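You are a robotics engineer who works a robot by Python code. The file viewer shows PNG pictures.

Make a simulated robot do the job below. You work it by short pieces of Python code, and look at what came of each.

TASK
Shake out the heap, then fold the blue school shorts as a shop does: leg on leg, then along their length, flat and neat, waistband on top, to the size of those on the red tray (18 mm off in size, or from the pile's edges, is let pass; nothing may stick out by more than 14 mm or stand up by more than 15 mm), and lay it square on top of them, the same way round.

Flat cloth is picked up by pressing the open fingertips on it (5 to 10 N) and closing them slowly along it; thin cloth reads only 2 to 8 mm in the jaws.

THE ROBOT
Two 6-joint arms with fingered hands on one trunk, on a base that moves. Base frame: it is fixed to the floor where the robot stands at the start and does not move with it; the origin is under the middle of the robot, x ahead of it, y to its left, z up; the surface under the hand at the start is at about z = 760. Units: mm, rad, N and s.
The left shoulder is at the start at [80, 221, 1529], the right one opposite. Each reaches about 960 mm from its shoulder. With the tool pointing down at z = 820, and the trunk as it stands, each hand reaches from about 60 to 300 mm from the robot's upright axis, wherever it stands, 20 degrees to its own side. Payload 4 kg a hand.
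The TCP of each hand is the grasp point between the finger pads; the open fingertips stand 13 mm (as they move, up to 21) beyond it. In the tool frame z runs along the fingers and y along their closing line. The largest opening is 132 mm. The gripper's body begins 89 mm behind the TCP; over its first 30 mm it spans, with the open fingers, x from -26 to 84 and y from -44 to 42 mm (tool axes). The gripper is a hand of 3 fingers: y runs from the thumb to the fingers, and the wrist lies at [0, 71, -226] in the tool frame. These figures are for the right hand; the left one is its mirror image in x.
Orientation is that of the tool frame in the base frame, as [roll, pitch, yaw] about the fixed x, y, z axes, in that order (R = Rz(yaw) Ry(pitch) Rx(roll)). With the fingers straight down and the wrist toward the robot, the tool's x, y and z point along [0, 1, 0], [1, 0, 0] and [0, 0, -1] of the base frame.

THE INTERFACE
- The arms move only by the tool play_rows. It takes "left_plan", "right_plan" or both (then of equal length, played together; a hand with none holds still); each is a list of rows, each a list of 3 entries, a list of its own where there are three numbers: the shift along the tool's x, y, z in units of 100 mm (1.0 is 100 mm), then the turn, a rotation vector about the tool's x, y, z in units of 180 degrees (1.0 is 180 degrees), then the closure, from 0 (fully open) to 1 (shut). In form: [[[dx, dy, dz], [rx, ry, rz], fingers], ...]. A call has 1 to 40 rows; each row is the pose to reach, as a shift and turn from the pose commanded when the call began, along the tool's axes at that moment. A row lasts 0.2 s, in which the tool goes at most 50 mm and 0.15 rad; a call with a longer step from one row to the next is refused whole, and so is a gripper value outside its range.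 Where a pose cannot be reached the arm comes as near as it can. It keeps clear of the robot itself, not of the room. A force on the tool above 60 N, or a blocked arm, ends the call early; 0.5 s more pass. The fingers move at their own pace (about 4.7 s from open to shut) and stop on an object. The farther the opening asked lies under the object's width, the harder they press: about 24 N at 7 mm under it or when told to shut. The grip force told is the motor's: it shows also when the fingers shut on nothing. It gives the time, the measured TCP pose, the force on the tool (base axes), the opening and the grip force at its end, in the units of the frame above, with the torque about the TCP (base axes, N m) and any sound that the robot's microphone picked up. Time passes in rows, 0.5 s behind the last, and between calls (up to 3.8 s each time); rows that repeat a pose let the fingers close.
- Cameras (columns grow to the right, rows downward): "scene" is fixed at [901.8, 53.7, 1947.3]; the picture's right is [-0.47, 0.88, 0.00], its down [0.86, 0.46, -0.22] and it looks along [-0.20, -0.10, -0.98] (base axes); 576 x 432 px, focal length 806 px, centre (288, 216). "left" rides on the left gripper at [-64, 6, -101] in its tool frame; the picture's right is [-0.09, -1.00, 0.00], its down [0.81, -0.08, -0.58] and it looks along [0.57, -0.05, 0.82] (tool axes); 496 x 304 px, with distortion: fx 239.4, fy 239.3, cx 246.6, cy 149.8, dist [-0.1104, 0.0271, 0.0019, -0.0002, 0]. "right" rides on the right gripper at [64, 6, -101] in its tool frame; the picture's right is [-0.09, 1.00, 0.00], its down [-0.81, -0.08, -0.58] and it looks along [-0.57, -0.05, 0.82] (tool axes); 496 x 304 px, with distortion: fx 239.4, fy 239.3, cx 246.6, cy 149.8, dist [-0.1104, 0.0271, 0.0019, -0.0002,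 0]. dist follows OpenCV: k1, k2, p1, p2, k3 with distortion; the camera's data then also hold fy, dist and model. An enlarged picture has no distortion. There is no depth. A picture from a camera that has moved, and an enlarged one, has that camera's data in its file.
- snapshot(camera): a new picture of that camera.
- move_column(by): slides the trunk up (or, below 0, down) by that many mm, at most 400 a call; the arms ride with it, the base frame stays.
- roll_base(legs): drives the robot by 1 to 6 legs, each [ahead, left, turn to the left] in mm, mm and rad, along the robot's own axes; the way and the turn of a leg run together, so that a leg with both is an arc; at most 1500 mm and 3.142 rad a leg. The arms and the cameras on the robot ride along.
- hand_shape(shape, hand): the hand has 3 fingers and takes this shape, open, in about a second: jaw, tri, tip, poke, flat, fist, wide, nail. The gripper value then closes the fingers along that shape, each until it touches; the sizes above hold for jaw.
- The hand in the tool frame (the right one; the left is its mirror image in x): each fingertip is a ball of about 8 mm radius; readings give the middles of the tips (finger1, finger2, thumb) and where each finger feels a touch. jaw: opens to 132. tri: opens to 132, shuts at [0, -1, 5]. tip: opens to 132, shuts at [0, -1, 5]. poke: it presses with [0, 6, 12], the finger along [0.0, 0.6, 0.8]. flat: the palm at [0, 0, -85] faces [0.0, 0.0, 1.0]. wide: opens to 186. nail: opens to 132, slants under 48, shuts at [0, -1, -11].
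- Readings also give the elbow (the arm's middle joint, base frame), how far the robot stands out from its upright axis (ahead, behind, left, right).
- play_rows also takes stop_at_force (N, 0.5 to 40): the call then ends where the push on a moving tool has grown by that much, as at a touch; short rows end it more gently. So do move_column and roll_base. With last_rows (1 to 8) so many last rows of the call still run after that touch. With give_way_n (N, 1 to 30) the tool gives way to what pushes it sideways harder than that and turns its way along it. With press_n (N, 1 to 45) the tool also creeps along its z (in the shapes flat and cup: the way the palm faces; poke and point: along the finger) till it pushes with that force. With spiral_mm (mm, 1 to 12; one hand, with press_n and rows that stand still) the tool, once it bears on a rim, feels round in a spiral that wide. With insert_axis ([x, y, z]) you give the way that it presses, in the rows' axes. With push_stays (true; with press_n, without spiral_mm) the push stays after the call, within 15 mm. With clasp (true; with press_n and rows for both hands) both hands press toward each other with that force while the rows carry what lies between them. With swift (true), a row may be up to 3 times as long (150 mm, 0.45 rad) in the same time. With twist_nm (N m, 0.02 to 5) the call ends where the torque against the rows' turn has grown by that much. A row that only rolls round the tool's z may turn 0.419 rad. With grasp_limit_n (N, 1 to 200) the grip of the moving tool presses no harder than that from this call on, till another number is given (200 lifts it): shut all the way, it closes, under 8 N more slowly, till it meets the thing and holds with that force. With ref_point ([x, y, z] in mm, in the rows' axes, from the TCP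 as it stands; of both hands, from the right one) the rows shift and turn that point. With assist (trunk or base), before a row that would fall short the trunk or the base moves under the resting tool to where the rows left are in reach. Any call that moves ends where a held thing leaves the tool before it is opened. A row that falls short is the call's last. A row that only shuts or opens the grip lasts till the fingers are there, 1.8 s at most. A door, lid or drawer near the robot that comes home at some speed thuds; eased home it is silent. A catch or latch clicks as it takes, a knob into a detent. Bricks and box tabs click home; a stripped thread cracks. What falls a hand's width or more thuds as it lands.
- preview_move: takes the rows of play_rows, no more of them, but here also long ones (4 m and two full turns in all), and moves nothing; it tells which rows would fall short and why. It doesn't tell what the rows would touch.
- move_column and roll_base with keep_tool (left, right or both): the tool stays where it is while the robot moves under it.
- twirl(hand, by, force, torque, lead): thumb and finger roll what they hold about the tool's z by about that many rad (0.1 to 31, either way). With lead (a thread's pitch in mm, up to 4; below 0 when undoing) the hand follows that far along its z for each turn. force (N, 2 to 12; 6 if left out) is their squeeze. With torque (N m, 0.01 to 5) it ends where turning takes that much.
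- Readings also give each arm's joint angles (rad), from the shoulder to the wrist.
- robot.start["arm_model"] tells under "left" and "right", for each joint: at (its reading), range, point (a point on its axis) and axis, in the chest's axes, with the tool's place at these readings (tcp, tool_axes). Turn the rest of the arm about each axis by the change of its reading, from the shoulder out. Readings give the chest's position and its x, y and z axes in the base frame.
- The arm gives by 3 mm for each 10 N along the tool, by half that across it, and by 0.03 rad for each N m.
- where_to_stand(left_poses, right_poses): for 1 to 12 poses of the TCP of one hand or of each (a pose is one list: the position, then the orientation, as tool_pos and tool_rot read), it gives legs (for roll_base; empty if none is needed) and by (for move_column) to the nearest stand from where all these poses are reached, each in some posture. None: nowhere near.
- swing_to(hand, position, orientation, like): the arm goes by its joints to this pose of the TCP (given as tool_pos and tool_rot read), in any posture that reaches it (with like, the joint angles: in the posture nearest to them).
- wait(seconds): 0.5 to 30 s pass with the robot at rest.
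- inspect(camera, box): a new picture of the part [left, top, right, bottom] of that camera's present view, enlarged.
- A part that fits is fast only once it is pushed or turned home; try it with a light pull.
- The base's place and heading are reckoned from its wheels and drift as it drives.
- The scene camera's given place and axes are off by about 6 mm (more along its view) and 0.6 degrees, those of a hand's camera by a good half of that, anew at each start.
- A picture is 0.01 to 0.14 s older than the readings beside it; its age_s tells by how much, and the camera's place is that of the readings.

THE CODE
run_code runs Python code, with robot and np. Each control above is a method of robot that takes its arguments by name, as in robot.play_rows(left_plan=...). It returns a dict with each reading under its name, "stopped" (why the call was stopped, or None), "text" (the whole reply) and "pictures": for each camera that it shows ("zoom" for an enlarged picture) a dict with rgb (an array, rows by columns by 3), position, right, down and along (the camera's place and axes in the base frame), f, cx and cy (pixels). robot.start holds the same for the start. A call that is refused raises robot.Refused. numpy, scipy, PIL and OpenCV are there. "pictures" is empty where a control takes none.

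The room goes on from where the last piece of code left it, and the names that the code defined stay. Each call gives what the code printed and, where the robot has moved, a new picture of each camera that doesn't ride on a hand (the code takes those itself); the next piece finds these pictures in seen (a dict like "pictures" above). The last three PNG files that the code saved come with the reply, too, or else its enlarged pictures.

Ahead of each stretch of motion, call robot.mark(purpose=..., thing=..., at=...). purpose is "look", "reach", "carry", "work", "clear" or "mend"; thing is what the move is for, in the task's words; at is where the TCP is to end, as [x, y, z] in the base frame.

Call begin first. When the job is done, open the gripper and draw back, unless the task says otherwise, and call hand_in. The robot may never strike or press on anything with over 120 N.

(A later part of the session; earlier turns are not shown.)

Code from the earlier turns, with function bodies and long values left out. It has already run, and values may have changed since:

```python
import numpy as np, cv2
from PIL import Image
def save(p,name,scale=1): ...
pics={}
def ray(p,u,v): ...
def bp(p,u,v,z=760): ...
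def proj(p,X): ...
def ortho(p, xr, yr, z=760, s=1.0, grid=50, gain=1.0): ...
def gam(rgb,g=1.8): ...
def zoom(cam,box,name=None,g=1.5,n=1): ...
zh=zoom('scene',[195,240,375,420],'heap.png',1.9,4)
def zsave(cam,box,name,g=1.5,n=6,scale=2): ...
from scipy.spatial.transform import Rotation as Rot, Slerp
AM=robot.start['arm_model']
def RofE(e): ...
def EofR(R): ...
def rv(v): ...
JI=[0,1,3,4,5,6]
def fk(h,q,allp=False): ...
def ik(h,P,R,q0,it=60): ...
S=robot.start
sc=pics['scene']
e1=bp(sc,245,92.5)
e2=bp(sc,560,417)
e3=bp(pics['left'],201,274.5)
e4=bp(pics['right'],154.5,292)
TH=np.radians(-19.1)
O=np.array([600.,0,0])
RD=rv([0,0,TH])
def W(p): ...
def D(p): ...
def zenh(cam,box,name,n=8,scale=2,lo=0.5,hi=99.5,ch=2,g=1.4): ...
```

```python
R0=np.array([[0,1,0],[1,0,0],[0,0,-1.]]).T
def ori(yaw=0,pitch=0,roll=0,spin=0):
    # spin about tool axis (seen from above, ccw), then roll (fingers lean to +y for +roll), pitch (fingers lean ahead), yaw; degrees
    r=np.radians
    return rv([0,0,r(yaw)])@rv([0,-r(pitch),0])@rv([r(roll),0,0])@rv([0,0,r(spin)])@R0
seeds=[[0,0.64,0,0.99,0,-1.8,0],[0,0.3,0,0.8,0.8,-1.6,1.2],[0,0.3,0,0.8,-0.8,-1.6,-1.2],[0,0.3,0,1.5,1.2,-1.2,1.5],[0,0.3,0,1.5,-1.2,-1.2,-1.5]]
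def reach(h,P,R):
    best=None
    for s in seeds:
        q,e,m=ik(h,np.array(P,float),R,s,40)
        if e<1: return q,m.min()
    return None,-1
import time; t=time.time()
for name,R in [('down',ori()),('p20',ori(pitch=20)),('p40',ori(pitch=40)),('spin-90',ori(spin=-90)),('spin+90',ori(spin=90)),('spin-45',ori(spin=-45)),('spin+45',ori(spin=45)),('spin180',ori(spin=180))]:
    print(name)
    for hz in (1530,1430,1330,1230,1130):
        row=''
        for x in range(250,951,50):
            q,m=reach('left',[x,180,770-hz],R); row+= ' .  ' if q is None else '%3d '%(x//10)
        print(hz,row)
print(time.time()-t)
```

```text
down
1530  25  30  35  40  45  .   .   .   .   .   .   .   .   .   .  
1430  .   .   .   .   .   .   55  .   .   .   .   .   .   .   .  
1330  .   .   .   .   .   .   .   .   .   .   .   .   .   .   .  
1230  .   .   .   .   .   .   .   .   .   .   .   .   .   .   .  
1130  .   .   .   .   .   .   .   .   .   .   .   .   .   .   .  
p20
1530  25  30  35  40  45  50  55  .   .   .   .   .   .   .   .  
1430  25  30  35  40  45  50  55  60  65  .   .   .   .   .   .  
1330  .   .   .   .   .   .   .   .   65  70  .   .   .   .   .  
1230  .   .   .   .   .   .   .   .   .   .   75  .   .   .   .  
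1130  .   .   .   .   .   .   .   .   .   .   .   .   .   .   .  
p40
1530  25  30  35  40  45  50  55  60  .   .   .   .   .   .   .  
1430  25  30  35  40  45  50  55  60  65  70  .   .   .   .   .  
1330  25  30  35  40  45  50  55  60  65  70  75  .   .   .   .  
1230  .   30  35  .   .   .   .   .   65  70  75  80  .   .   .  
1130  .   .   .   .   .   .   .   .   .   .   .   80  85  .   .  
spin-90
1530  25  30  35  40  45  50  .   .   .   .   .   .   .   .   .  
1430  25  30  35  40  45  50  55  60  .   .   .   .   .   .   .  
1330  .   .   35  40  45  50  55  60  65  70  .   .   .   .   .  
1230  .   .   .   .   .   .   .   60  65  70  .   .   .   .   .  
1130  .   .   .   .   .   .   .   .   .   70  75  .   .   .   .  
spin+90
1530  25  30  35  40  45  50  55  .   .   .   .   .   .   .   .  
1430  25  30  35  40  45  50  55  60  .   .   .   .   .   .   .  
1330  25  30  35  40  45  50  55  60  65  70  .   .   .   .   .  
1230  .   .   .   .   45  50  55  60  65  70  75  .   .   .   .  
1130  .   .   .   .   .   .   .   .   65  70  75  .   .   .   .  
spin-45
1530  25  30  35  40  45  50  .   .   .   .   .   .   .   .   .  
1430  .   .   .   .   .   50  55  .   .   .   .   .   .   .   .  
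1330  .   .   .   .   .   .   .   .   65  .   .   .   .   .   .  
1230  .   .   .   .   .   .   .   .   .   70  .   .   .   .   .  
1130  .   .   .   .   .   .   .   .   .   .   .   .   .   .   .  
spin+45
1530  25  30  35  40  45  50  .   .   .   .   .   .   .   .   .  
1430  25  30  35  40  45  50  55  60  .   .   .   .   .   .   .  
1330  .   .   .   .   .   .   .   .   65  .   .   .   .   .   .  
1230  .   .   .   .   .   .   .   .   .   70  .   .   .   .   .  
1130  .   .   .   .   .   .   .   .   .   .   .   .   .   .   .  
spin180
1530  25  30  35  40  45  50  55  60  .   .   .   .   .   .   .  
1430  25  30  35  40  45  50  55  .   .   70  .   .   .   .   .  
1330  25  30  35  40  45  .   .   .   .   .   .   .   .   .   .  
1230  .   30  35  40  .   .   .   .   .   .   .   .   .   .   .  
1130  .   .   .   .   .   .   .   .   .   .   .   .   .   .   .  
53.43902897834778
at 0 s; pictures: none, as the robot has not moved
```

```python
def brv(a,t):
    K=np.array([[0,-a[2],a[1]],[a[2],0,-a[0]],[-a[1],a[0],0]])
    return np.eye(3)+np.sin(t)[:,None,None]*K+(1-np.cos(t))[:,None,None]*(K@K)
def bfk(h,q):
    m=AM[h]; n=len(q); R=np.tile(np.eye(3),(n,1,1)); t=np.zeros((n,3)); pts=[]; axs=[]
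    for i in JI:
        a=np.array(m['axis'][i]); a=a/np.linalg.norm(a); p=np.array(m['point'][i])
        pts.append(R@p+t); axs.append(R@a)
        Ri=brv(a,q[:,i]-m['at'][i]); ti=p-Ri@p
        t=np.einsum('nij,nj->ni',R,ti)+t; R=R@Ri
    return R@np.array(m['tcp'])+t, R@np.array(m['tool_axes']).T, np.stack(pts,1), np.stack(axs,1)
def bik(h,P,R,q0,it=40):
    m=AM[h]; lo=np.array([r[0] for r in m['range']]); hi=np.array([r[1] for r in m['range']])
    P=np.atleast_2d(np.array(P,float)); n=len(P); R=np.broadcast_to(R,(n,3,3))
    q=np.clip(np.broadcast_to(np.array(q0,float),(n,7)).copy(),lo,hi)
    for k in range(it+1):
        p,r,pts,axs=bfk(h,q)
        e=np.c_[P-p,200*Rot.from_matrix(R@r.transpose(0,2,1)).as_rotvec()]
        if k==it: break
        J=np.concatenate([np.cross(axs,p[:,None]-pts),200*axs],2).transpose(0,2,1)
        dq=np.einsum('nji,nj->ni',J,np.linalg.solve(J@J.transpose(0,2,1)+25*np.eye(6),e[...,None])[...,0])
        s=np.abs(dq).max(1,keepdims=True); dq*=np.minimum(1,0.35/np.maximum(s,1e-9))
        q[:,JI]+=dq; q=np.clip(q,lo,hi)
    return q,np.linalg.norm(e,axis=1),np.minimum(q-lo,hi-q)[:,JI].min(1)
def breach(h,P,R):
    P=np.atleast_2d(P); best=np.full(len(P),-1.); qb=np.zeros((len(P),7))
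    for s in seeds[:3]:
        q,e,m=bik(h,P,R,s); ok=(e<1)&(m>best)&(q[:,5]<0.3); best[ok]=m[ok]; qb[ok]=q[ok]
    return qb,best
def table(h,R,y,zs,xs=np.arange(300,951,50)):
    P=np.array([[x,y,z] for z in zs for x in xs]); q,m=breach(h,P,R); m=m.reshape(len(zs),-1)
    for z,mm in zip(zs,m): print('%5d'%z,''.join(' .  ' if a<0.02 else '%3d '%(x//10) for a,x in zip(mm,xs)))
t=time.time()
for name,R in [('p30',ori(pitch=30)),('p45',ori(pitch=45)),('p60',ori(pitch=60)),('p80',ori(pitch=80)),('s90 p0',ori(spin=90)),('s90 p30',ori(spin=90,pitch=30)),('s90 p60',ori(spin=90,pitch=60)),('s-90 p0',ori(spin=-90)),('s-90 p30',ori(spin=-90,pitch=30)),('s-90 p60',ori(spin=-90,pitch=60))]:
    print(name); table('left',R,140,[-200,-300,-400,-500,-600,-700,-800])
print(time.time()-t)
```

```text
p30
 -200  .   .   .   .   .   .   .   .   .   .   .   .   .   .  
 -300  .   .   .   .   .   .   .   .   .   .   .   .   .   .  
 -400  .   .   .   .   .   .   .   .   .   .   80  .   .   .  
 -500  .   .   .   .   .   .   .   .   70  75  .   .   .   .  
 -600  30  35  40  45  50  55  60  65  70  .   .   .   .   .  
 -700  30  35  40  45  50  55  60  65  .   .   .   .   .   .  
 -800  30  35  40  45  50  55  .   .   .   .   .   .   .   .  
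p45
 -200  .   .   .   .   .   .   .   .   .   .   .   .   90  .  
 -300  .   .   .   .   .   .   .   .   .   .   .   85  .   .  
 -400  .   .   .   .   .   .   .   .   70  75  80  85  .   .  
 -500  30  35  40  45  50  55  60  65  70  75  80  .   .   .  
 -600  30  35  40  45  50  55  60  65  70  75  .   .   .   .  
 -700  30  35  40  45  50  55  60  65  70  .   .   .   .   .  
 -800  30  35  40  45  50  55  .   .   .   .   .   .   .   .  
p60
 -200  .   .   .   .   .   .   .   .   .   .   80  85  90  95 
 -300  .   .   .   .   .   .   .   .   70  75  80  85  90  .  
 -400  .   .   40  45  50  55  60  65  70  75  80  85  90  .  
 -500  30  35  40  45  50  55  60  65  70  75  80  85  .   .  
 -600  30  35  40  45  50  55  60  65  70  75  80  .   .   .  
 -700  30  35  40  45  50  55  60  65  70  .   .   .   .   .  
 -800  30  35  40  45  50  55  .   .   .   .   .   .   .   .  
p80
 -200  .   .   .   .   .   55  60  65  70  75  80  85  90  95 
 -300  .   .   .   .   50  55  60  65  70  75  80  85  90  95 
 -400  30  35  40  45  50  55  60  65  70  75  80  85  90  .  
 -500  30  35  40  45  50  55  60  65  70  75  80  85  .   .  
 -600  30  35  40  45  50  55  60  65  70  75  80  .   .   .  
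 -700  30  35  40  45  50  55  60  65  .   .   .   .   .   .  
 -800  30  35  40  45  .   .   .   .   .   .   .   .   .   .  
s90 p0
 -200  .   .   .   .   .   .   .   .   .   75  .   .   .   .  
 -300  .   .   .   .   .   .   .   .   70  75  .   .   .   .  
 -400  .   .   .   .   .   .   60  65  70  75  .   .   .   .  
 -500  30  35  40  45  50  55  60  65  70  .   .   .   .   .  
 -600  30  35  40  45  50  55  60  65  .   .   .   .   .   .  
 -700  30  35  40  45  50  55  60  .   .   .   .   .   .   .  
 -800  30  35  40  45  50  .   .   .   .   .   .   .   .   .  
s90 p30
 -200  .   .   .   .   .   .   .   65  70  75  80  85  90  .  
 -300  .   .   .   .   50  55  60  65  70  75  80  85  90  .  
 -400  .   .   40  45  50  55  60  65  70  75  80  85  .   .  
 -500  30  35  40  45  50  55  60  65  70  75  80  .   .   .  
 -600  30  35  40  45  50  55  60  65  70  75  .   .   .   .  
 -700  30  35  40  45  50  55  60  65  70  .   .   .   .   .  
 -800  30  35  40  45  50  55  .   .   .   .   .   .   .   .  
s90 p60
 -200  .   .   .   .   .   55  60  65  70  75  80  85  90  95 
 -300  .   .   .   .   50  55  60  65  70  75  80  85  90  95 
 -400  30  35  40  45  50  55  60  65  70  75  80  85  90  .  
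 -500  30  35  40  45  50  55  60  65  70  75  80  85  .   .  
 -600  30  35  40  45  50  55  60  65  70  75  80  .   .   .  
 -700  30  35  40  45  50  55  60  65  .   .   .   .   .   .  
 -800  30  35  40  45  .   .   .   .   .   .   .   .   .   .  
s-90 p0
 -200  .   .   .   .   .   .   .   .   .   .   .   .   .   .  
 -300  .   .   .   .   .   .   .   .   .   75  .   .   .   .  
 -400  .   .   .   .   .   .   .   .   70  75  .   .   .   .  
 -500  .   .   .   .   .   .   60  65  70  .   .   .   .   .  
 -600  .   35  40  45  50  55  60  65  .   .   .   .   .   .  
 -700  30  35  40  45  50  55  .   .   .   .   .   .   .   .  
 -800  30  35  40  45  .   .   .   .   .   .   .   .   .   .  
s-90 p30
 -200  .   .   .   .   .   .   .   .   70  75  80  85  .   .  
 -300  .   .   .   .   .   .   60  65  70  75  80  85  .   .  
 -400  .   .   .   45  50  55  60  65  70  75  80  85  .   .  
 -500  .   35  40  45  50  55  60  65  70  75  80  .   .   .  
 -600  30  35  40  45  50  55  60  65  70  75  .   .   .   .  
 -700  30  35  40  45  50  55  60  65  .   .   .   .   .   .  
 -800  30  35  40  45  50  55  .   .   .   .   .   .   .   .  
s-90 p60
 -200  .   .   .   .   50  55  60  65  70  75  80  85  90  95 
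 -300  .   .   .   45  50  55  60  65  70  75  80  85  90  95 
 -400  .   35  40  45  50  55  60  65  70  75  80  85  90  .  
 -500  .   35  40  45  50  55  60  65  70  75  80  85  .   .  
 -600  30  35  40  45  50  55  60  65  70  75  .   .   .   .  
 -700  30  35  40  45  50  55  60  65  .   .   .   .   .   .  
 -800  30  35  40  .   .   .   .   .   .   .   .   .   .   .  
1.7462685108184814
at 0 s; pictures: none, as the robot has not moved
```

```python
def zavg(cam,box,n=10):
    acc=0
    for i in range(n):
        p=robot.inspect(camera=cam,box=box)['pictures']['zoom']; acc=acc+p['rgb'].astype(float)
    p=dict(p); p['avg']=acc/n; p['rgb']=(acc/n).round().astype('uint8'); return p
def local(p,name,scale=2,s1=1.5,s2=25,k=4):
    a=p['avg'] if 'avg' in p else p['rgb'].astype(float)
    b=np.log(a[...,2]*0.6+a[...,1]*0.4+3)
    d=cv2.GaussianBlur(b,(0,0),s1)-cv2.GaussianBlur(b,(0,0),s2)
    im=Image.fromarray((128+128*np.tanh(k*d)).clip(0,255).astype('uint8')); im.resize((im.width*scale,im.height*scale),Image.BICUBIC).save(name)
p1=zavg('scene',[285,345,381,417],16); local(p1,'c1.png')
p2=zavg('left',[135,170,218,221],16); local(p2,'t1.png')
p3=zavg('scene',[205,300,301,372],16); local(p3,'c3.png')
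```

```text
at 0 s; pictures: c1.png, t1.png, c3.png
```

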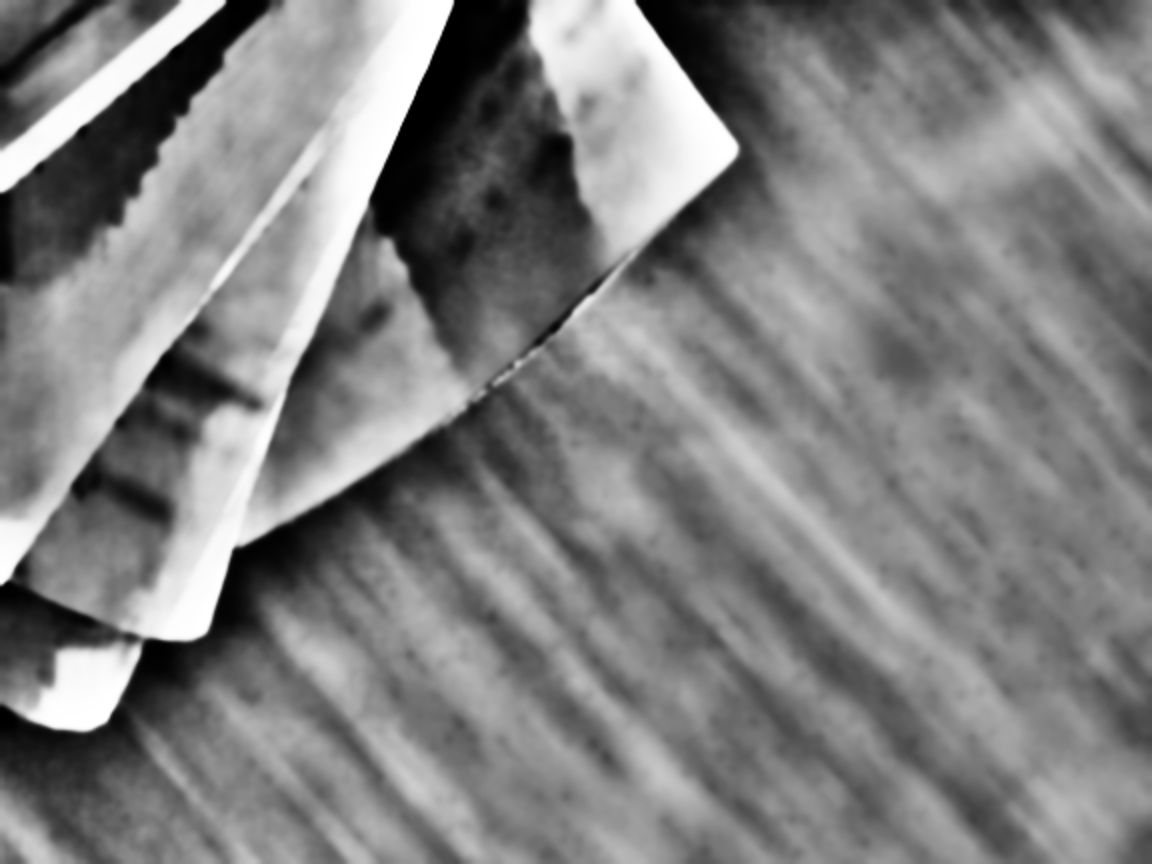

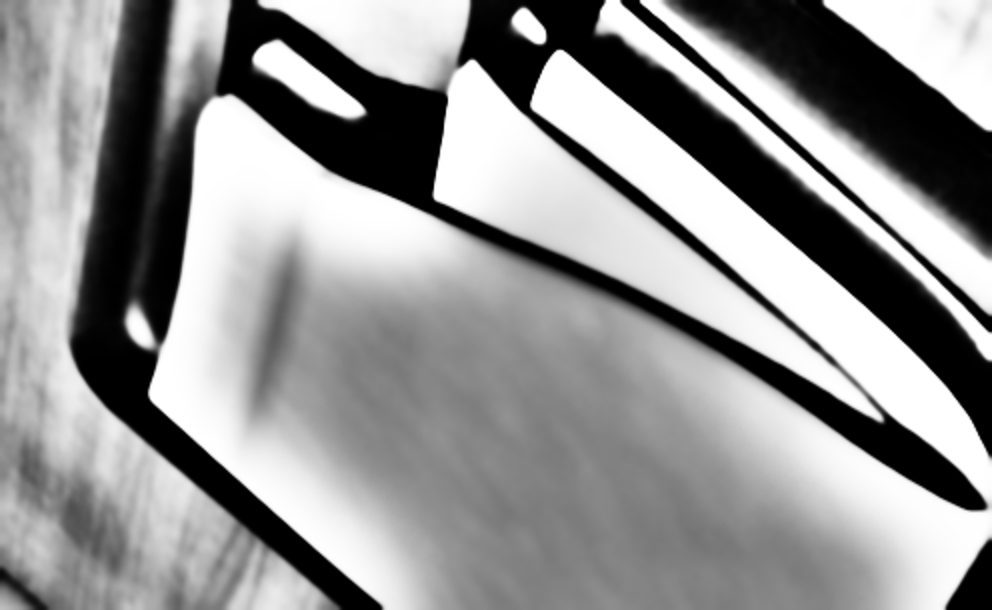

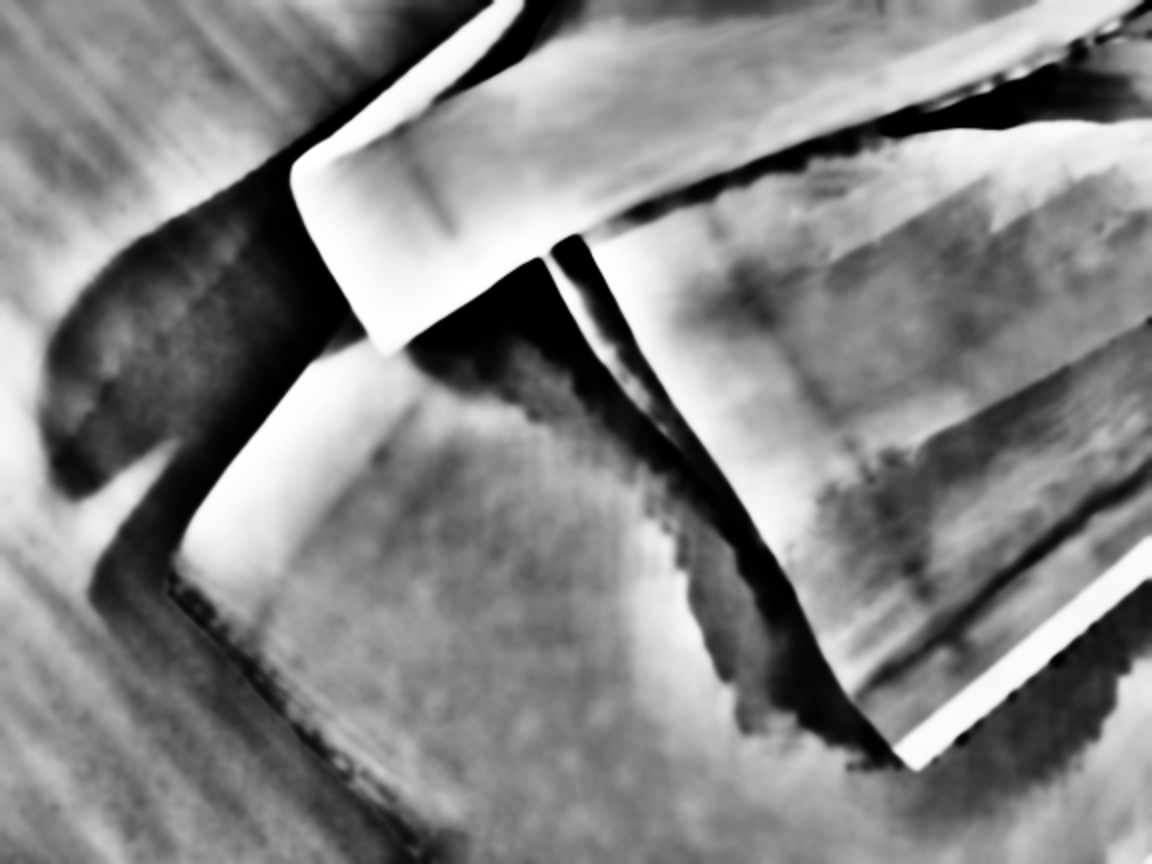

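```python
ST={'r':robot.start}; CL={'left':0.0,'right':0.0}
def upd(r):
    if 'left_tool_pos' in r: ST['r']=r
    return r
def pose(h):
    r=ST['r']; return np.array(r[h+'_tool_pos'],float),RofE(r[h+'_tool_rot'])
def dpose(h):
    P,R=pose(h); return D(P),RD.T@R
def chest():
    r=ST['r']; return np.array(r['chest position'],float),np.array(r['chest axes'],float).T
def show(r=None):
    r=r or ST['r']
    print('t',r['clock'],'stopped',r.get('stopped'),'chest',D(r['chest position']).round(),'base',r['robot x, y, heading'])
    for h in ['left','right']:
        R=RD.T@RofE(r[h+'_tool_rot'])
        print(' ',h,'desk',D(r[h+'_tool_pos']).round(1),'z',R[:,2].round(2),'y',R[:,1].round(2),'F',np.round(RD.T@np.array(r[h+'_ft_force']),1),'gap',r[h+'_finger_gap'],'grip',r[h+'_grip_force'],'q',np.round(r[h+'_joint angles'],2))
    ex=[k for k in r if k not in robot.start and k!='pictures']
    for k in ex: print('  ',k,r[k])
def ang(Ra,Rb): return np.linalg.norm(Rot.from_matrix(Ra.T@Rb).as_rotvec())
from scipy.interpolate import PchipInterpolator
def curve(h,wps,times=None):
    # wps: list of (Pdesk,Rdesk,closure); returns f(s) for s in 0..1
    P0,R0_=dpose(h); Ps=[P0]+[np.array(w[0],float) for w in wps]; Rs=[R0_]+[w[1] for w in wps]; Cs=[CL[h]]+[w[2] for w in wps]
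    if times is None:
        d=[max(np.linalg.norm(Ps[i+1]-Ps[i])/45,ang(Rs[i],Rs[i+1])/0.135,1e-3) for i in range(len(wps))]
        t=np.r_[0,np.cumsum(d)]/sum(d)
    else: t=np.r_[0,times]
    fp=PchipInterpolator(t,np.array(Ps)); fr=Slerp(t,Rot.from_matrix(np.array(Rs)))
    return lambda s:(fp(s),fr(np.clip(s,0,1)).as_matrix(),np.interp(s,t,Cs))
def ease(n,a=0.22):
    t=np.arange(1,n+1)/n; v=1/(1-a)
    return np.where(t<a,v*t*t/(2*a),np.where(t>1-a,1-v*(1-t)**2/(2*a),v*(t-a/2)))
def torows(h,Ps,Rs,Cs,ref=None):
    P0,R0_=ref or dpose(h)
    return [[list(map(float,R0_.T@(P-P0)/100)),list(map(float,Rot.from_matrix(R0_.T@R).as_rotvec()/np.pi)),float(np.clip(c,0,1))] for P,R,c in zip(Ps,Rs,Cs)]
def steps(h,Ps,Rs):
    P0,R0_=dpose(h); Pa=np.vstack([P0,Ps]); Ra=[R0_]+list(Rs)
    return np.linalg.norm(np.diff(Pa,axis=0),axis=1).max(), max(ang(Ra[i],Ra[i+1]) for i in range(len(Rs)))
def plan(left=None,right=None,step=42,astep=0.135,nmin=3,tl=None,tr=None,n=None):
    fs={h:curve(h,w,t) for h,w,t in (('left',left,tl),('right',right,tr)) if w}
    for k in ([n] if n else range(nmin,121)):
        out={h:f(ease(k)) for h,f in fs.items()}
        if all(a<=step and b<=astep for a,b in (steps(h,o[0],o[1]) for h,o in out.items())): break
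    return out
def check(out,verbose=True):
    cp,C=chest(); res={}
    for h,(Ps,Rs,Cs) in out.items():
        q=np.array(ST['r'][h+'_joint angles'],float); qs=[];es=[];ms=[]
        for P,R in zip(Ps,Rs):
            q,e,m=ik(h,C.T@(W(P)-cp),C.T@RD@R,q); qs.append(q); es.append(e); ms.append(m.min())
        res[h]=np.array(qs)
        if verbose: print(h,'rows',len(Ps),'max err %.1f'%max(es),'min margin %.2f'%min(ms),'at',int(np.argmin(ms)),'end q',q.round(2),'max dq %.2f'%(np.abs(np.diff(qs,axis=0)).max() if len(qs)>1 else 0))
    return res
def preview(out):
    kw={h+'_plan':torows(h,*[x[:40] for x in o]) for h,o in out.items()}
    print(robot.preview_move(**kw)['text'])
def play(out,quiet=False,**kw):
    n=len(next(iter(out.values()))[0]); r=None
    for a in range(0,n,40):
        k={h+'_plan':torows(h,*[x[a:a+40] for x in o]) for h,o in out.items()}
        r=upd(robot.play_rows(**k,**kw))
        for h,o in out.items(): CL[h]=float(o[2][a:a+40][-1])
        if r['stopped']: break
    if not quiet: show(r)
    return r
def rel(p,R):   # robot-relative (chest) -> desk
    cp,C=chest(); yaw=np.arctan2(C[1,0],C[0,0]); Rz=rv([0,0,yaw])
    return D(cp+Rz@np.array(p,float)),RD.T@Rz@R
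PL,RL=rel([455,120,-500],ori(spin=90,pitch=22)); PR,RR=rel([470,-270,-440],ori(spin=-90,pitch=45,yaw=35))
out=plan(left=[(PL,RL,0.6)],right=[(PR,RR,0.4)]); check(out); preview(out)
```

```text
left rows 15 max err 0.0 min margin 0.06 at 4 end q [-0.1  -0.2   0.    2.12  0.66 -1.49  1.63] max dq 0.15
right rows 15 max err 104.1 min margin 0.00 at 1 end q [ 0.58 -0.01  0.    1.98  1.13 -2.01  0.68] max dq 0.23
right hand would fall short: row 2, 3, 4, 5, 6, 7, 8, 9, 10, 11, 12, 13, 14, 15 (row 2: joint 5 at its end (1 is at the shoulder); short by 11.0 mm and 0.052 rad; no clear posture reaches the last pose from here; it does with the base -71.0 mm ahead and -71.0 to the left; it does with the tool turned by [0.0, -0.227, -0.122] rad about the base axes; with assist the robot looks for a place from which the rows are in reach)
left fingertips at the last pose, as now bent (base frame): [[472.0, 194.0, 1029.0], [450.0, 194.0, 1020.0], [461.0, 45.0, 1026.0]]
right fingertips at the last pose, as now bent (base frame): [[525.0, -324.0, 1095.0], [511.0, -334.0, 1078.0], [432.0, -207.0, 1087.0]]
at 0 s; pictures: scene
```

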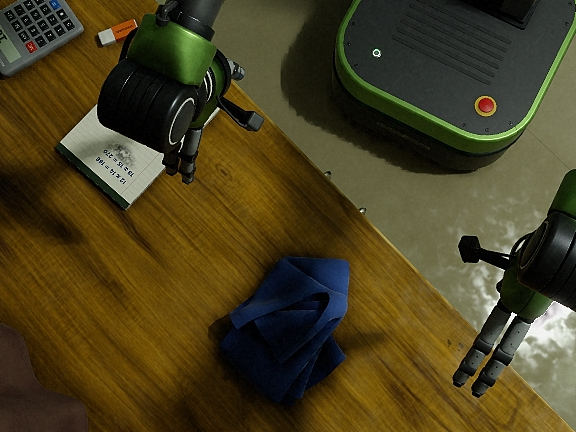

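```python
def scan(h,P,spin,yaws=range(-60,61,15),pitches=range(0,91,15),roll=0):
    Rs=np.array([ori(yaw=y,pitch=p,spin=spin,roll=roll) for p in pitches for y in yaws])
    q,m=breach(h,np.tile(P,(len(Rs),1)),Rs); m=m.reshape(len(pitches),-1)
    print(h,P,'spin',spin,'yaw',list(yaws))
    for p,mm in zip(pitches,m): print('  p%3d'%p,' '.join('  . ' if a<0 else '%.2f'%a for a in mm))
scan('right',[470,-240,-480],-90)
scan('right',[540,-20,-380],-90)
scan('right',[540,-20,-380],0)
scan('left',[560,80,-120],90)
scan('left',[560,80,-200],90)
scan('left',[560,140,-200],0)
```

```text
right [470, -240, -480] spin -90 yaw [-60, -45, -30, -15, 0, 15, 30, 45, 60]
  p  0 0.46 0.41 0.26 0.11   .    .    .    .    . 
  p 15 0.39 0.40 0.42 0.32 0.13   .    .    .    . 
  p 30 0.39 0.35 0.35 0.37 0.35 0.12   .    .    . 
  p 45 0.26 0.38 0.35 0.36 0.41 0.28 0.02   .    . 
  p 60 0.03 0.42 0.44 0.44 0.48 0.38 0.09   .    . 
  p 75   .    .  0.58 0.58 0.62 0.42 0.11   .    . 
  p 90 0.12 0.32 0.64 0.63 0.70 0.41 0.10   .    . 
right [540, -20, -380] spin -90 yaw [-60, -45, -30, -15, 0, 15, 30, 45, 60]
  p  0   .  0.19 0.33 0.23 0.11   .    .    .    . 
  p 15 0.02 0.26 0.45 0.37 0.26 0.13   .    .    . 
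  p 30 0.06 0.31 0.48 0.45 0.45 0.34 0.17   .    . 
  p 45 0.07 0.30 0.48 0.41 0.38 0.41 0.38 0.16   . 
  p 60 0.04 0.24 0.52 0.44 0.39 0.41 0.48 0.32 0.07
  p 75   .  0.13 0.34 0.53 0.48 0.49 0.56 0.44 0.15
  p 90   .    .  0.03 0.21 0.62 0.63 0.70 0.50 0.19
right [540, -20, -380] spin 0 yaw [-60, -45, -30, -15, 0, 15, 30, 45, 60]
  p  0   .    .    .    .    .    .    .    .    . 
  p 15   .    .    .    .    .    .    .    .    . 
  p 30   .    .    .    .    .    .    .    .    . 
  p 45   .    .    .    .    .    .    .    .    . 
  p 60   .    .  0.02 0.07 0.13 0.16 0.16 0.13 0.08
  p 75 0.01 0.10 0.21 0.34 0.45 0.39 0.39 0.44 0.36
  p 90 0.09 0.22 0.39 0.59 0.52 0.46 0.45 0.51 0.62
left [560, 80, -120] spin 90 yaw [-60, -45, -30, -15, 0, 15, 30, 45, 60]
  p  0   .    .    .    .    .    .    .    .    . 
  p 15   .    .    .    .    .    .    .    .    . 
  p 30   .    .    .    .    .    .    .    .    . 
  p 45   .    .    .    .  0.00 0.03 0.07 0.11 0.13
  p 60   .  0.04 0.14 0.12 0.06 0.08 0.17 0.31 0.33
  p 75 0.05 0.22 0.19 0.07 0.02 0.05 0.15 0.31 0.51
  p 90 0.17 0.37 0.22 0.10 0.05 0.09 0.20 0.36 0.56
left [560, 80, -200] spin 90 yaw [-60, -45, -30, -15, 0, 15, 30, 45, 60]
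  p  0   .    .    .    .    .    .    .    .    . 
  p 15   .    .    .    .    .    .    .  0.00 0.02
  p 30   .    .    .    .    .  0.05 0.09 0.12 0.12
  p 45   .    .  0.01 0.12 0.18 0.18 0.23 0.30 0.28
  p 60   .  0.06 0.23 0.15 0.10 0.12 0.20 0.34 0.46
  p 75 0.02 0.23 0.26 0.15 0.10 0.13 0.23 0.38 0.53
  p 90 0.12 0.36 0.33 0.22 0.18 0.21 0.31 0.46 0.49
left [560, 140, -200] spin 0 yaw [-60, -45, -30, -15, 0, 15, 30, 45, 60]
  p  0   .    .    .    .    .    .    .    .    . 
  p 15   .    .    .    .    .    .    .    .    . 
  p 30   .    .    .    .    .    .    .    .    . 
  p 45   .    .    .    .    .    .    .    .    . 
  p 60   .    .    .    .    .    .    .    .    . 
  p 75   .    .    .    .    .    .    .    .    . 
  p 90 0.07 0.20 0.13 0.06 0.07 0.15 0.17 0.04   .
at 0 s; pictures: none, as the robot has not moved
```

```python
PR,RR=rel([470,-250,-490],ori(spin=-90,pitch=42,yaw=0)); Pm,Rm=rel([600,-215,-545],ori(spin=-25,pitch=28))
out=plan(left=[(PL,RL,0.6)],right=[(Pm,Rm,0.15),(PR,RR,0.4)]); check(out); preview(out)
print(W([-315,70,0]))
```

```text
left rows 18 max err 0.0 min margin 0.06 at 6 end q [-0.1  -0.2   0.    2.12  0.66 -1.49  1.63] max dq 0.13
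right rows 18 max err 32.4 min margin 0.00 at 1 end q [ 0.39 -0.31  0.    2.12  0.91 -1.48  0.99] max dq 0.23
right hand would fall short: row 2, 3, 4, 5, 6, 7, 8, 9, 10, 11, 12, 13, 14, 15, 16, 17, 18 (row 2: joint 5 at its end (1 is at the shoulder); short by 5.0 mm and 0.052 rad; another posture of the arm reaches the last pose; with assist the robot looks for a place from which the rows are in reach)
left fingertips at the last pose, as now bent (base frame): [[472.0, 194.0, 1029.0], [450.0, 194.0, 1020.0], [461.0, 45.0, 1026.0]]
right fingertips at the last pose, as now bent (base frame): [[485.0, -324.0, 1045.0], [467.0, -324.0, 1028.0], [475.0, -175.0, 1037.0]]
[325.2463456  169.22006203   0.        ]
at 0 s; pictures: scene
```

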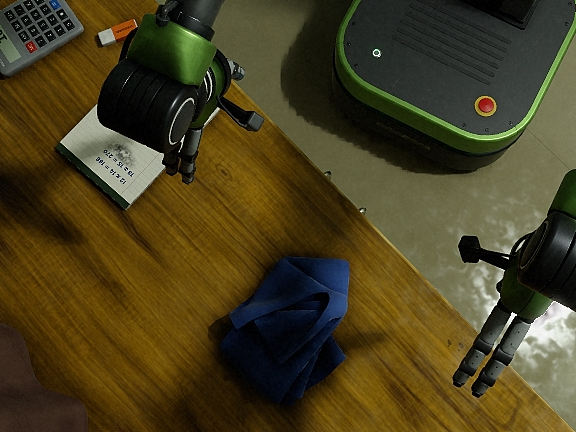

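```python
def fkd(h,q):
    cp,C=chest(); p,r=fk(h,q); return D(C@p+cp),RD.T@C@r
def ikd(h,P,R,q0=None):
    cp,C=chest(); q0=np.array(ST['r'][h+'_joint angles'],float) if q0 is None else q0
    return ik(h,C.T@(W(P)-cp),C.T@RD@R,q0)
def jway(h,P,R,c,k=8,q0=None):
    qa=np.array(ST['r'][h+'_joint angles'],float); qb,e,m=ikd(h,P,R,q0); assert e<1,(e,qb)
    off=dpose(h)[0]-fkd(h,qa)[0]; w=[]
    for s in np.arange(1,k+1)/k:
        p,r=fkd(h,qa+(qb-qa)*s); w.append((p+off*(1-s),r,CL[h]+(c-CL[h])*s))
    return w
wr=jway('right',PR,RR,0.4,q0=[0.39,-0.31,0,2.12,0.91,-1.48,0.99]); wl=jway('left',PL,RL,0.6,q0=[-0.1,-0.2,0,2.12,0.66,-1.49,1.63])
print([W(w[0]).round() for w in wr]); print([W(w[0]).round() for w in wl])
out=plan(left=wl,right=wr); check(out); preview(out)
```

```text
[array([ 655., -210.,  947.]), array([ 648., -225.,  926.]), array([ 634., -238.,  916.]), array([ 612., -249.,  918.]), array([ 584., -256.,  931.]), array([ 551., -259.,  956.]), array([ 514., -257.,  992.]), array([ 476., -250., 1038.])]
[array([714., 212., 990.]), array([693., 203., 985.]), array([666., 194., 984.]), array([633., 183., 985.]), array([595., 171., 989.]), array([553., 156., 998.]), array([ 508.,  139., 1010.]), array([ 461.,  120., 1029.])]
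left rows 17 max err 0.0 min margin 0.20 at 0 end q [-0.1  -0.2   0.    2.12  0.66 -1.49  1.63] max dq 0.12
right rows 17 max err 0.4 min margin 0.08 at 2 end q [ 0.39 -0.31  0.    2.12  0.91 -1.48  0.99] max dq 0.16
every row is in reach
left fingertips at the last pose, as now bent (base frame): [[472.0, 194.0, 1029.0], [450.0, 194.0, 1020.0], [461.0, 45.0, 1026.0]]
right fingertips at the last pose, as now bent (base frame): [[485.0, -324.0, 1045.0], [467.0, -324.0, 1028.0], [475.0, -175.0, 1037.0]]
at 0 s; pictures: scene
```

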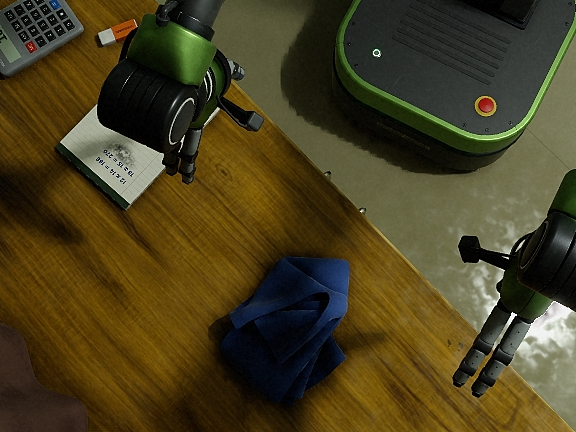

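```python
scene0=zavg('scene',[0,0,576,432],4)
robot.mark(purpose='reach',thing='blue school shorts',at=list(map(float,W([140,190,900]))))
r=play(out)
def leg_to(u,v,hd_deg=0):
    x,y,th=ST['r']['robot x, y, heading']; T=W([u,v,0])[:2]; dth=TH+np.radians(hd_deg)-th
    d=np.array([[np.cos(th),np.sin(th)],[-np.sin(th),np.cos(th)]])@(T-[x,y])
    if abs(dth)>1e-4:
        V=np.array([[np.sin(dth),-(1-np.cos(dth))],[1-np.cos(dth),np.sin(dth)]])/dth; d=np.linalg.solve(V,d)
    return [float(d[0]),float(d[1]),float(dth)]
lg=leg_to(-320,70); print(lg)
r=upd(robot.roll_base(legs=[lg])); show(); print(r['text'])
```

```text
t 5.0 stopped None chest [-565. -196. 1528.] base [-0.1, 1.3, 0.002]
  left desk [-171.8   67.2 1029.4] z [ 0.36  0.12 -0.93] y [-0.33  0.94 -0.  ] F [-0.1 -0.7  0.9] gap 52.6 grip 0.1 q [-0.1  -0.2   0.    2.13  0.66 -1.49  1.63]
  right desk [ -38.5 -278.  1039.8] z [ 0.63  0.22 -0.74] y [ 0.33 -0.94  0.  ] F [ 0.1  2.6 -2.6] gap 80.0 grip 0.1 q [ 0.39 -0.32  0.    2.14  0.91 -1.49  0.98]
   left joints allow a turn about the tool's z of [0.698, -1.047]
   right joints allow a turn about the tool's z of [0.524, -4.363]
[289.6229395854573, 221.14675990737328, -0.33535788713091697]
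t 7.8 stopped None chest [-318.   73. 1528.] base [318.2, 172.7, -0.322]
  left desk [ 138.1  198.2 1028.9] z [ 0.38  0.   -0.93] y [-0.01  1.    0.  ] F [-0.4 -0.1  1.1] gap 52.6 grip 0.0 q [-0.1  -0.2   0.    2.13  0.66 -1.49  1.63]
  right desk [ 155.7 -171.4 1039.6] z [ 0.67  0.   -0.74] y [ 0.01 -1.    0.  ] F [ 0.1  1.3 -1.1] gap 80.0 grip 0.0 q [ 0.39 -0.32  0.    2.14  0.91 -1.49  0.99]
clock: 7.8
left_tool_pos: [795.4, 142.1, 1028.9]
left_tool_rot: [-3.142, 0.386, 2.82]
left_ft_force: [-0.4, 0.0, 1.1]
left_ft_torque: [0.04, -0.02, 0.05]
left_finger_gap: 52.6
left_grip_force: 0.0
left_shape: jaw
left_fingertips: [[-12.4, 34.0, 5.8], [11.7, 33.7, 4.9], [-0.1, -34.6, 4.3]]
left_joint angles: [-0.103, -0.202, 0.0, 2.135, 0.658, -1.491, 1.63]
left_elbow: [431.0, 374.0, 1154.0]
right_tool_pos: [691.1, -212.9, 1039.6]
right_tool_rot: [3.135, -0.731, -0.318]
right_ft_force: [0.5, 1.2, -1.1]
right_ft_torque: [-0.19, -0.03, -0.14]
right_finger_gap: 80.0
right_grip_force: 0.0
right_shape: jaw
right_fingertips: [[11.7, 48.4, 4.5], [-11.5, 48.3, 5.5], [0.1, -49.4, 3.5]]
right_joint angles: [0.389, -0.316, 0.0, 2.138, 0.911, -1.489, 0.986]
right_elbow: [265.0, -9.0, 1160.0]
trunk travel left (down, up): [-781.0, 59.0]
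robot x, y, heading: [318.2, 172.7, -0.322]
stands out: [500.0, 290.0, 300.0, 390.0]
chest position: [323.6, 173.1, 1528.5]
chest axes: [[0.9487, -0.3161, -0.0021], [0.3161, 0.9487, -0.0004], [0.0021, -0.0003, 1.0]]
at 8 s; pictures: scene, 113_zoom.png, 114_zoom.png, 115_zoom.png
```

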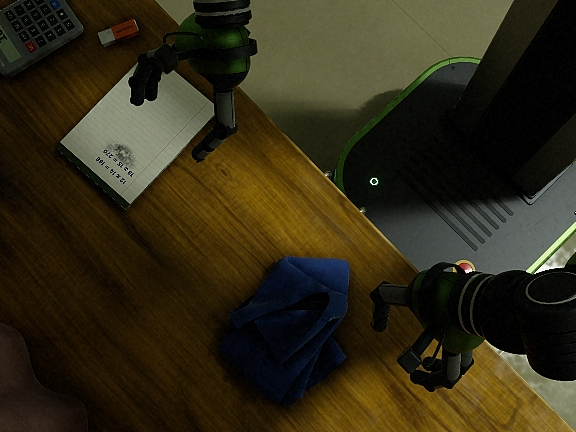

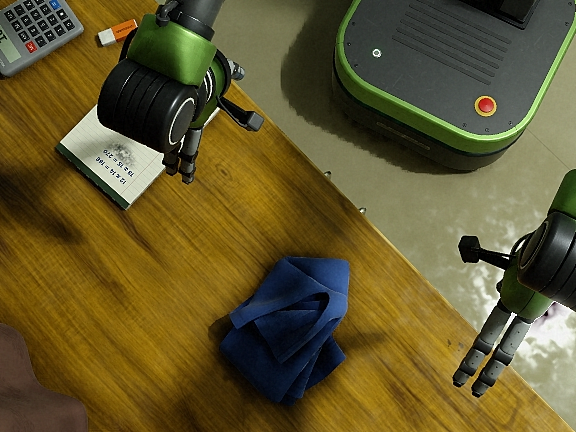

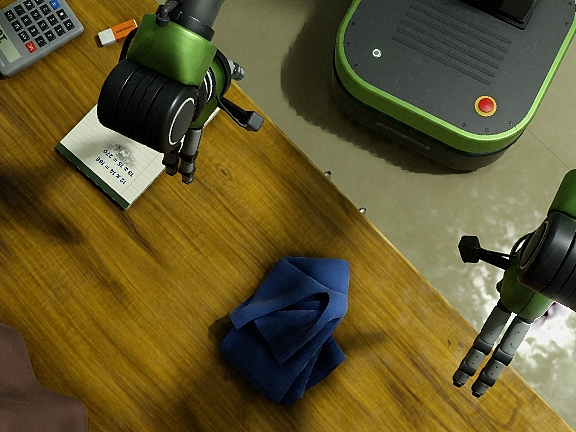

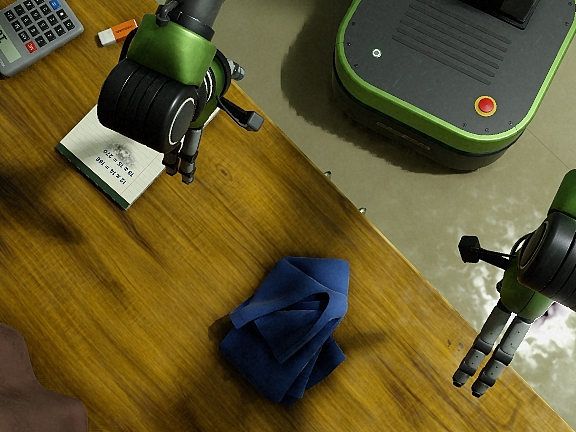

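```python
def snap(c,n=3):
    acc=0
    for i in range(n):
        p=robot.snapshot(camera=c)['pictures'][c]; acc=acc+p['rgb'].astype(float)
    p=dict(p); p['avg']=acc/n; p['rgb']=(acc/n).round().astype('uint8'); return p
def sv(p,name,g=1.7,scale=2):
    im=Image.fromarray(gam(p.get('avg',p['rgb']),g)); im.resize((int(im.width*scale),int(im.height*scale)),Image.BICUBIC).save(name)
def dortho(p,ur,vr,z=760,s=1.0,grid=50,g=1.7):
    us=np.arange(ur[1],ur[0],-1/s); vs=np.arange(vr[1],vr[0],-1/s); V,U=np.meshgrid(vs,us)
    P=np.stack([U.ravel(),V.ravel(),np.full(U.size,z)],-1)@RD.T+O
    uv,zz=proj(p,P); Dd=P-np.array(p['position']); rr=np.hypot(Dd@np.array(p['right']),Dd@np.array(p['down']))/np.maximum(zz,1e-6)
    uv[(zz<=0)|(rr>1.7)]=-10
    im=cv2.remap(gam(p.get('avg',p['rgb']),g),uv[:,0].reshape(U.shape).astype('f'),uv[:,1].reshape(U.shape).astype('f'),cv2.INTER_CUBIC)
    if grid:
        ov=im.copy()
        for x in np.arange(np.ceil(ur[0]/grid)*grid,ur[1],grid):
            r=int(round((ur[1]-x)*s)); cv2.line(ov,(0,r),(im.shape[1],r),(255,255,255),1)
            for o in (im,ov): cv2.putText(o,str(int(x)),(2,r-2),0,0.4,(255,0,0),1)
        for y in np.arange(np.ceil(vr[0]/grid)*grid,vr[1],grid):
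            c=int(round((vr[1]-y)*s)); cv2.line(ov,(c,0),(c,im.shape[0]),(255,255,255),1)
            for o in (im,ov): cv2.putText(o,str(int(y)),(c+2,12),0,0.4,(255,0,0),1)
        im=cv2.addWeighted(im,0.72,ov,0.28,0)
    return im
L1=snap('left'); R1=snap('right')
r=upd(robot.move_column(by=-115)); show()
L2=snap('left'); R2=snap('right')
sv(L1,'l1.png'); sv(L2,'l2.png'); sv(R2,'r2.png')
```

```text
t 9.7 stopped None chest [-319.   72. 1413.] base [318.1, 172.7, -0.322]
  left desk [137.  197.5 914.6] z [ 0.38  0.   -0.93] y [-0.01  1.    0.  ] F [-0.2 -0.5  1.4] gap 52.6 grip 0.1 q [-0.1  -0.2   0.    2.14  0.66 -1.49  1.63]
  right desk [ 154.5 -171.7  925. ] z [ 0.67  0.   -0.74] y [ 0.01 -1.    0.  ] F [ 0.7  1.7 -1. ] gap 80.0 grip 0.0 q [ 0.39 -0.32  0.    2.14  0.91 -1.49  0.99]
at 10 s; pictures: scene, l1.png, l2.png, r2.png
```

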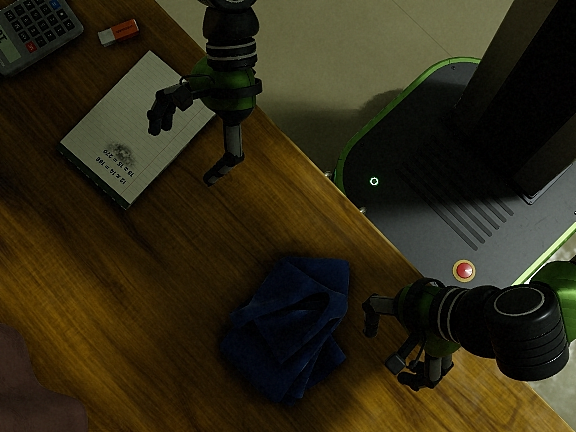

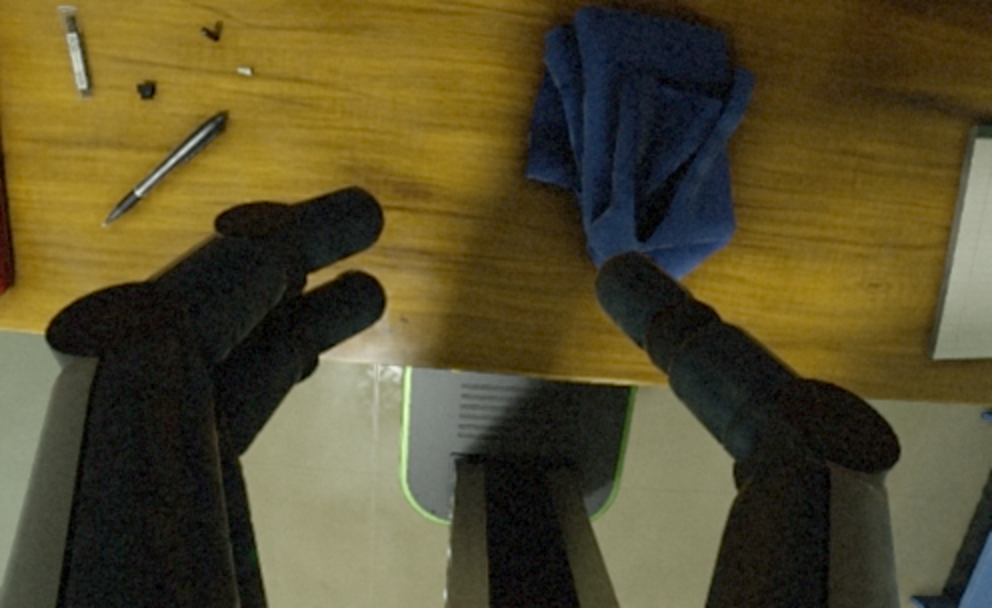

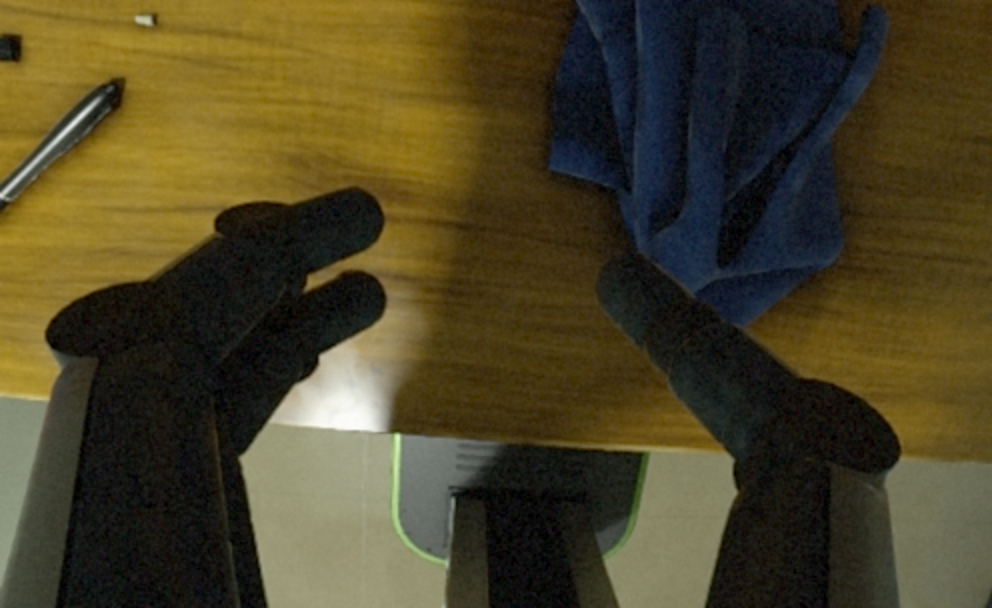

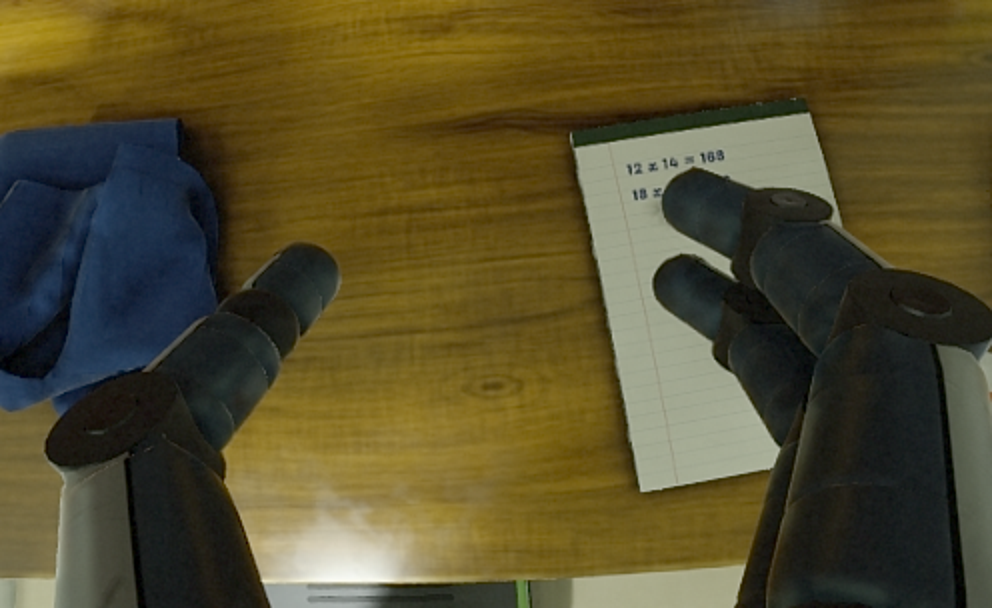

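```python
def tri(*obs):
    A=np.zeros((3,3)); b=np.zeros(3); rs=[]
    for p,u,v in obs:
        o,d=ray(p,u,v); d=d/np.linalg.norm(d); M=np.eye(3)-np.outer(d,d); A+=M; b+=M@o; rs.append((o,M))
    X=np.linalg.solve(A,b); return D(X).round(1),[round(float(np.linalg.norm(M@(X-o))),1) for o,M in rs]
print('C1',tri((zh,436,284),(L2,275,84.7),(L1,263.7,88.5)))
print('C1 L only',tri((L2,275,84.7),(L1,263.7,88.5)))
print('C1 on desk', D(bp(zh,436,284,764)),D(bp(L2,275,84.7,764)),D(bp(L1,263.7,88.5,764)))
print('pad corner', D(bp(pics['scene'],127,208,768)),D(bp(R2,285,66,768)))
print('knot',D(bp(pics['scene'],225,173)),D(bp(R2,246.5,193)),tri((pics['scene'],225,173),(R2,246.5,193)))
print('pen tip',D(bp(L1,52,112,762)),'pen end',D(bp(L1,113,57,765)),D(bp(L2,61,41,765)),'bits',D(bp(L1,123,35.5,762)),D(bp(L2,73,10,762)),D(bp(L1,105,16,762)))
zl=zavg('left',[250,0,400,110],8); sv(zl,'zl.png',2.0)
zr=zavg('right',[0,50,150,210],6); sv(zr,'zr.png',1.9)
Image.fromarray(np.hstack([dortho(L1,(50,350),(-20,250),770,2,50,2),dortho(zh,(50,350),(-20,250),770,2,50,2)])).save('o.png')
```

```text
C1 (array([171. , 166.6, 791.8]), [3.6, 2.1, 1.5])
C1 L only (array([172.6, 167.2, 786.7]), [0.3, 0.3])
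C1 on desk [166.05027035 164.53575319 764.        ] [174.07793081 163.97064115 764.        ] [173.10093412 164.73922652 764.        ]
pad corner [ 255.59456955 -220.81404719  768.        ] [ 268.90854804 -216.24396971  768.        ]
knot [ 109.83742744 -163.87397606  760.        ] [ 119.07725008 -159.99896858  760.        ] (array([ 116.1, -160.1,  777.3]), [4.1, 4.1])
pen tip [107.39773155 509.22746223 762.        ] pen end [200.85462487 401.86836301 765.        ] [201.70220394 401.51548063 765.        ] bits [234.40969626 388.2473539  762.        ] [235.34412454 389.62246809 762.        ] [261.64982313 417.58162169 762.        ]
at 10 s; pictures: zl.png, zr.png, o.png
```

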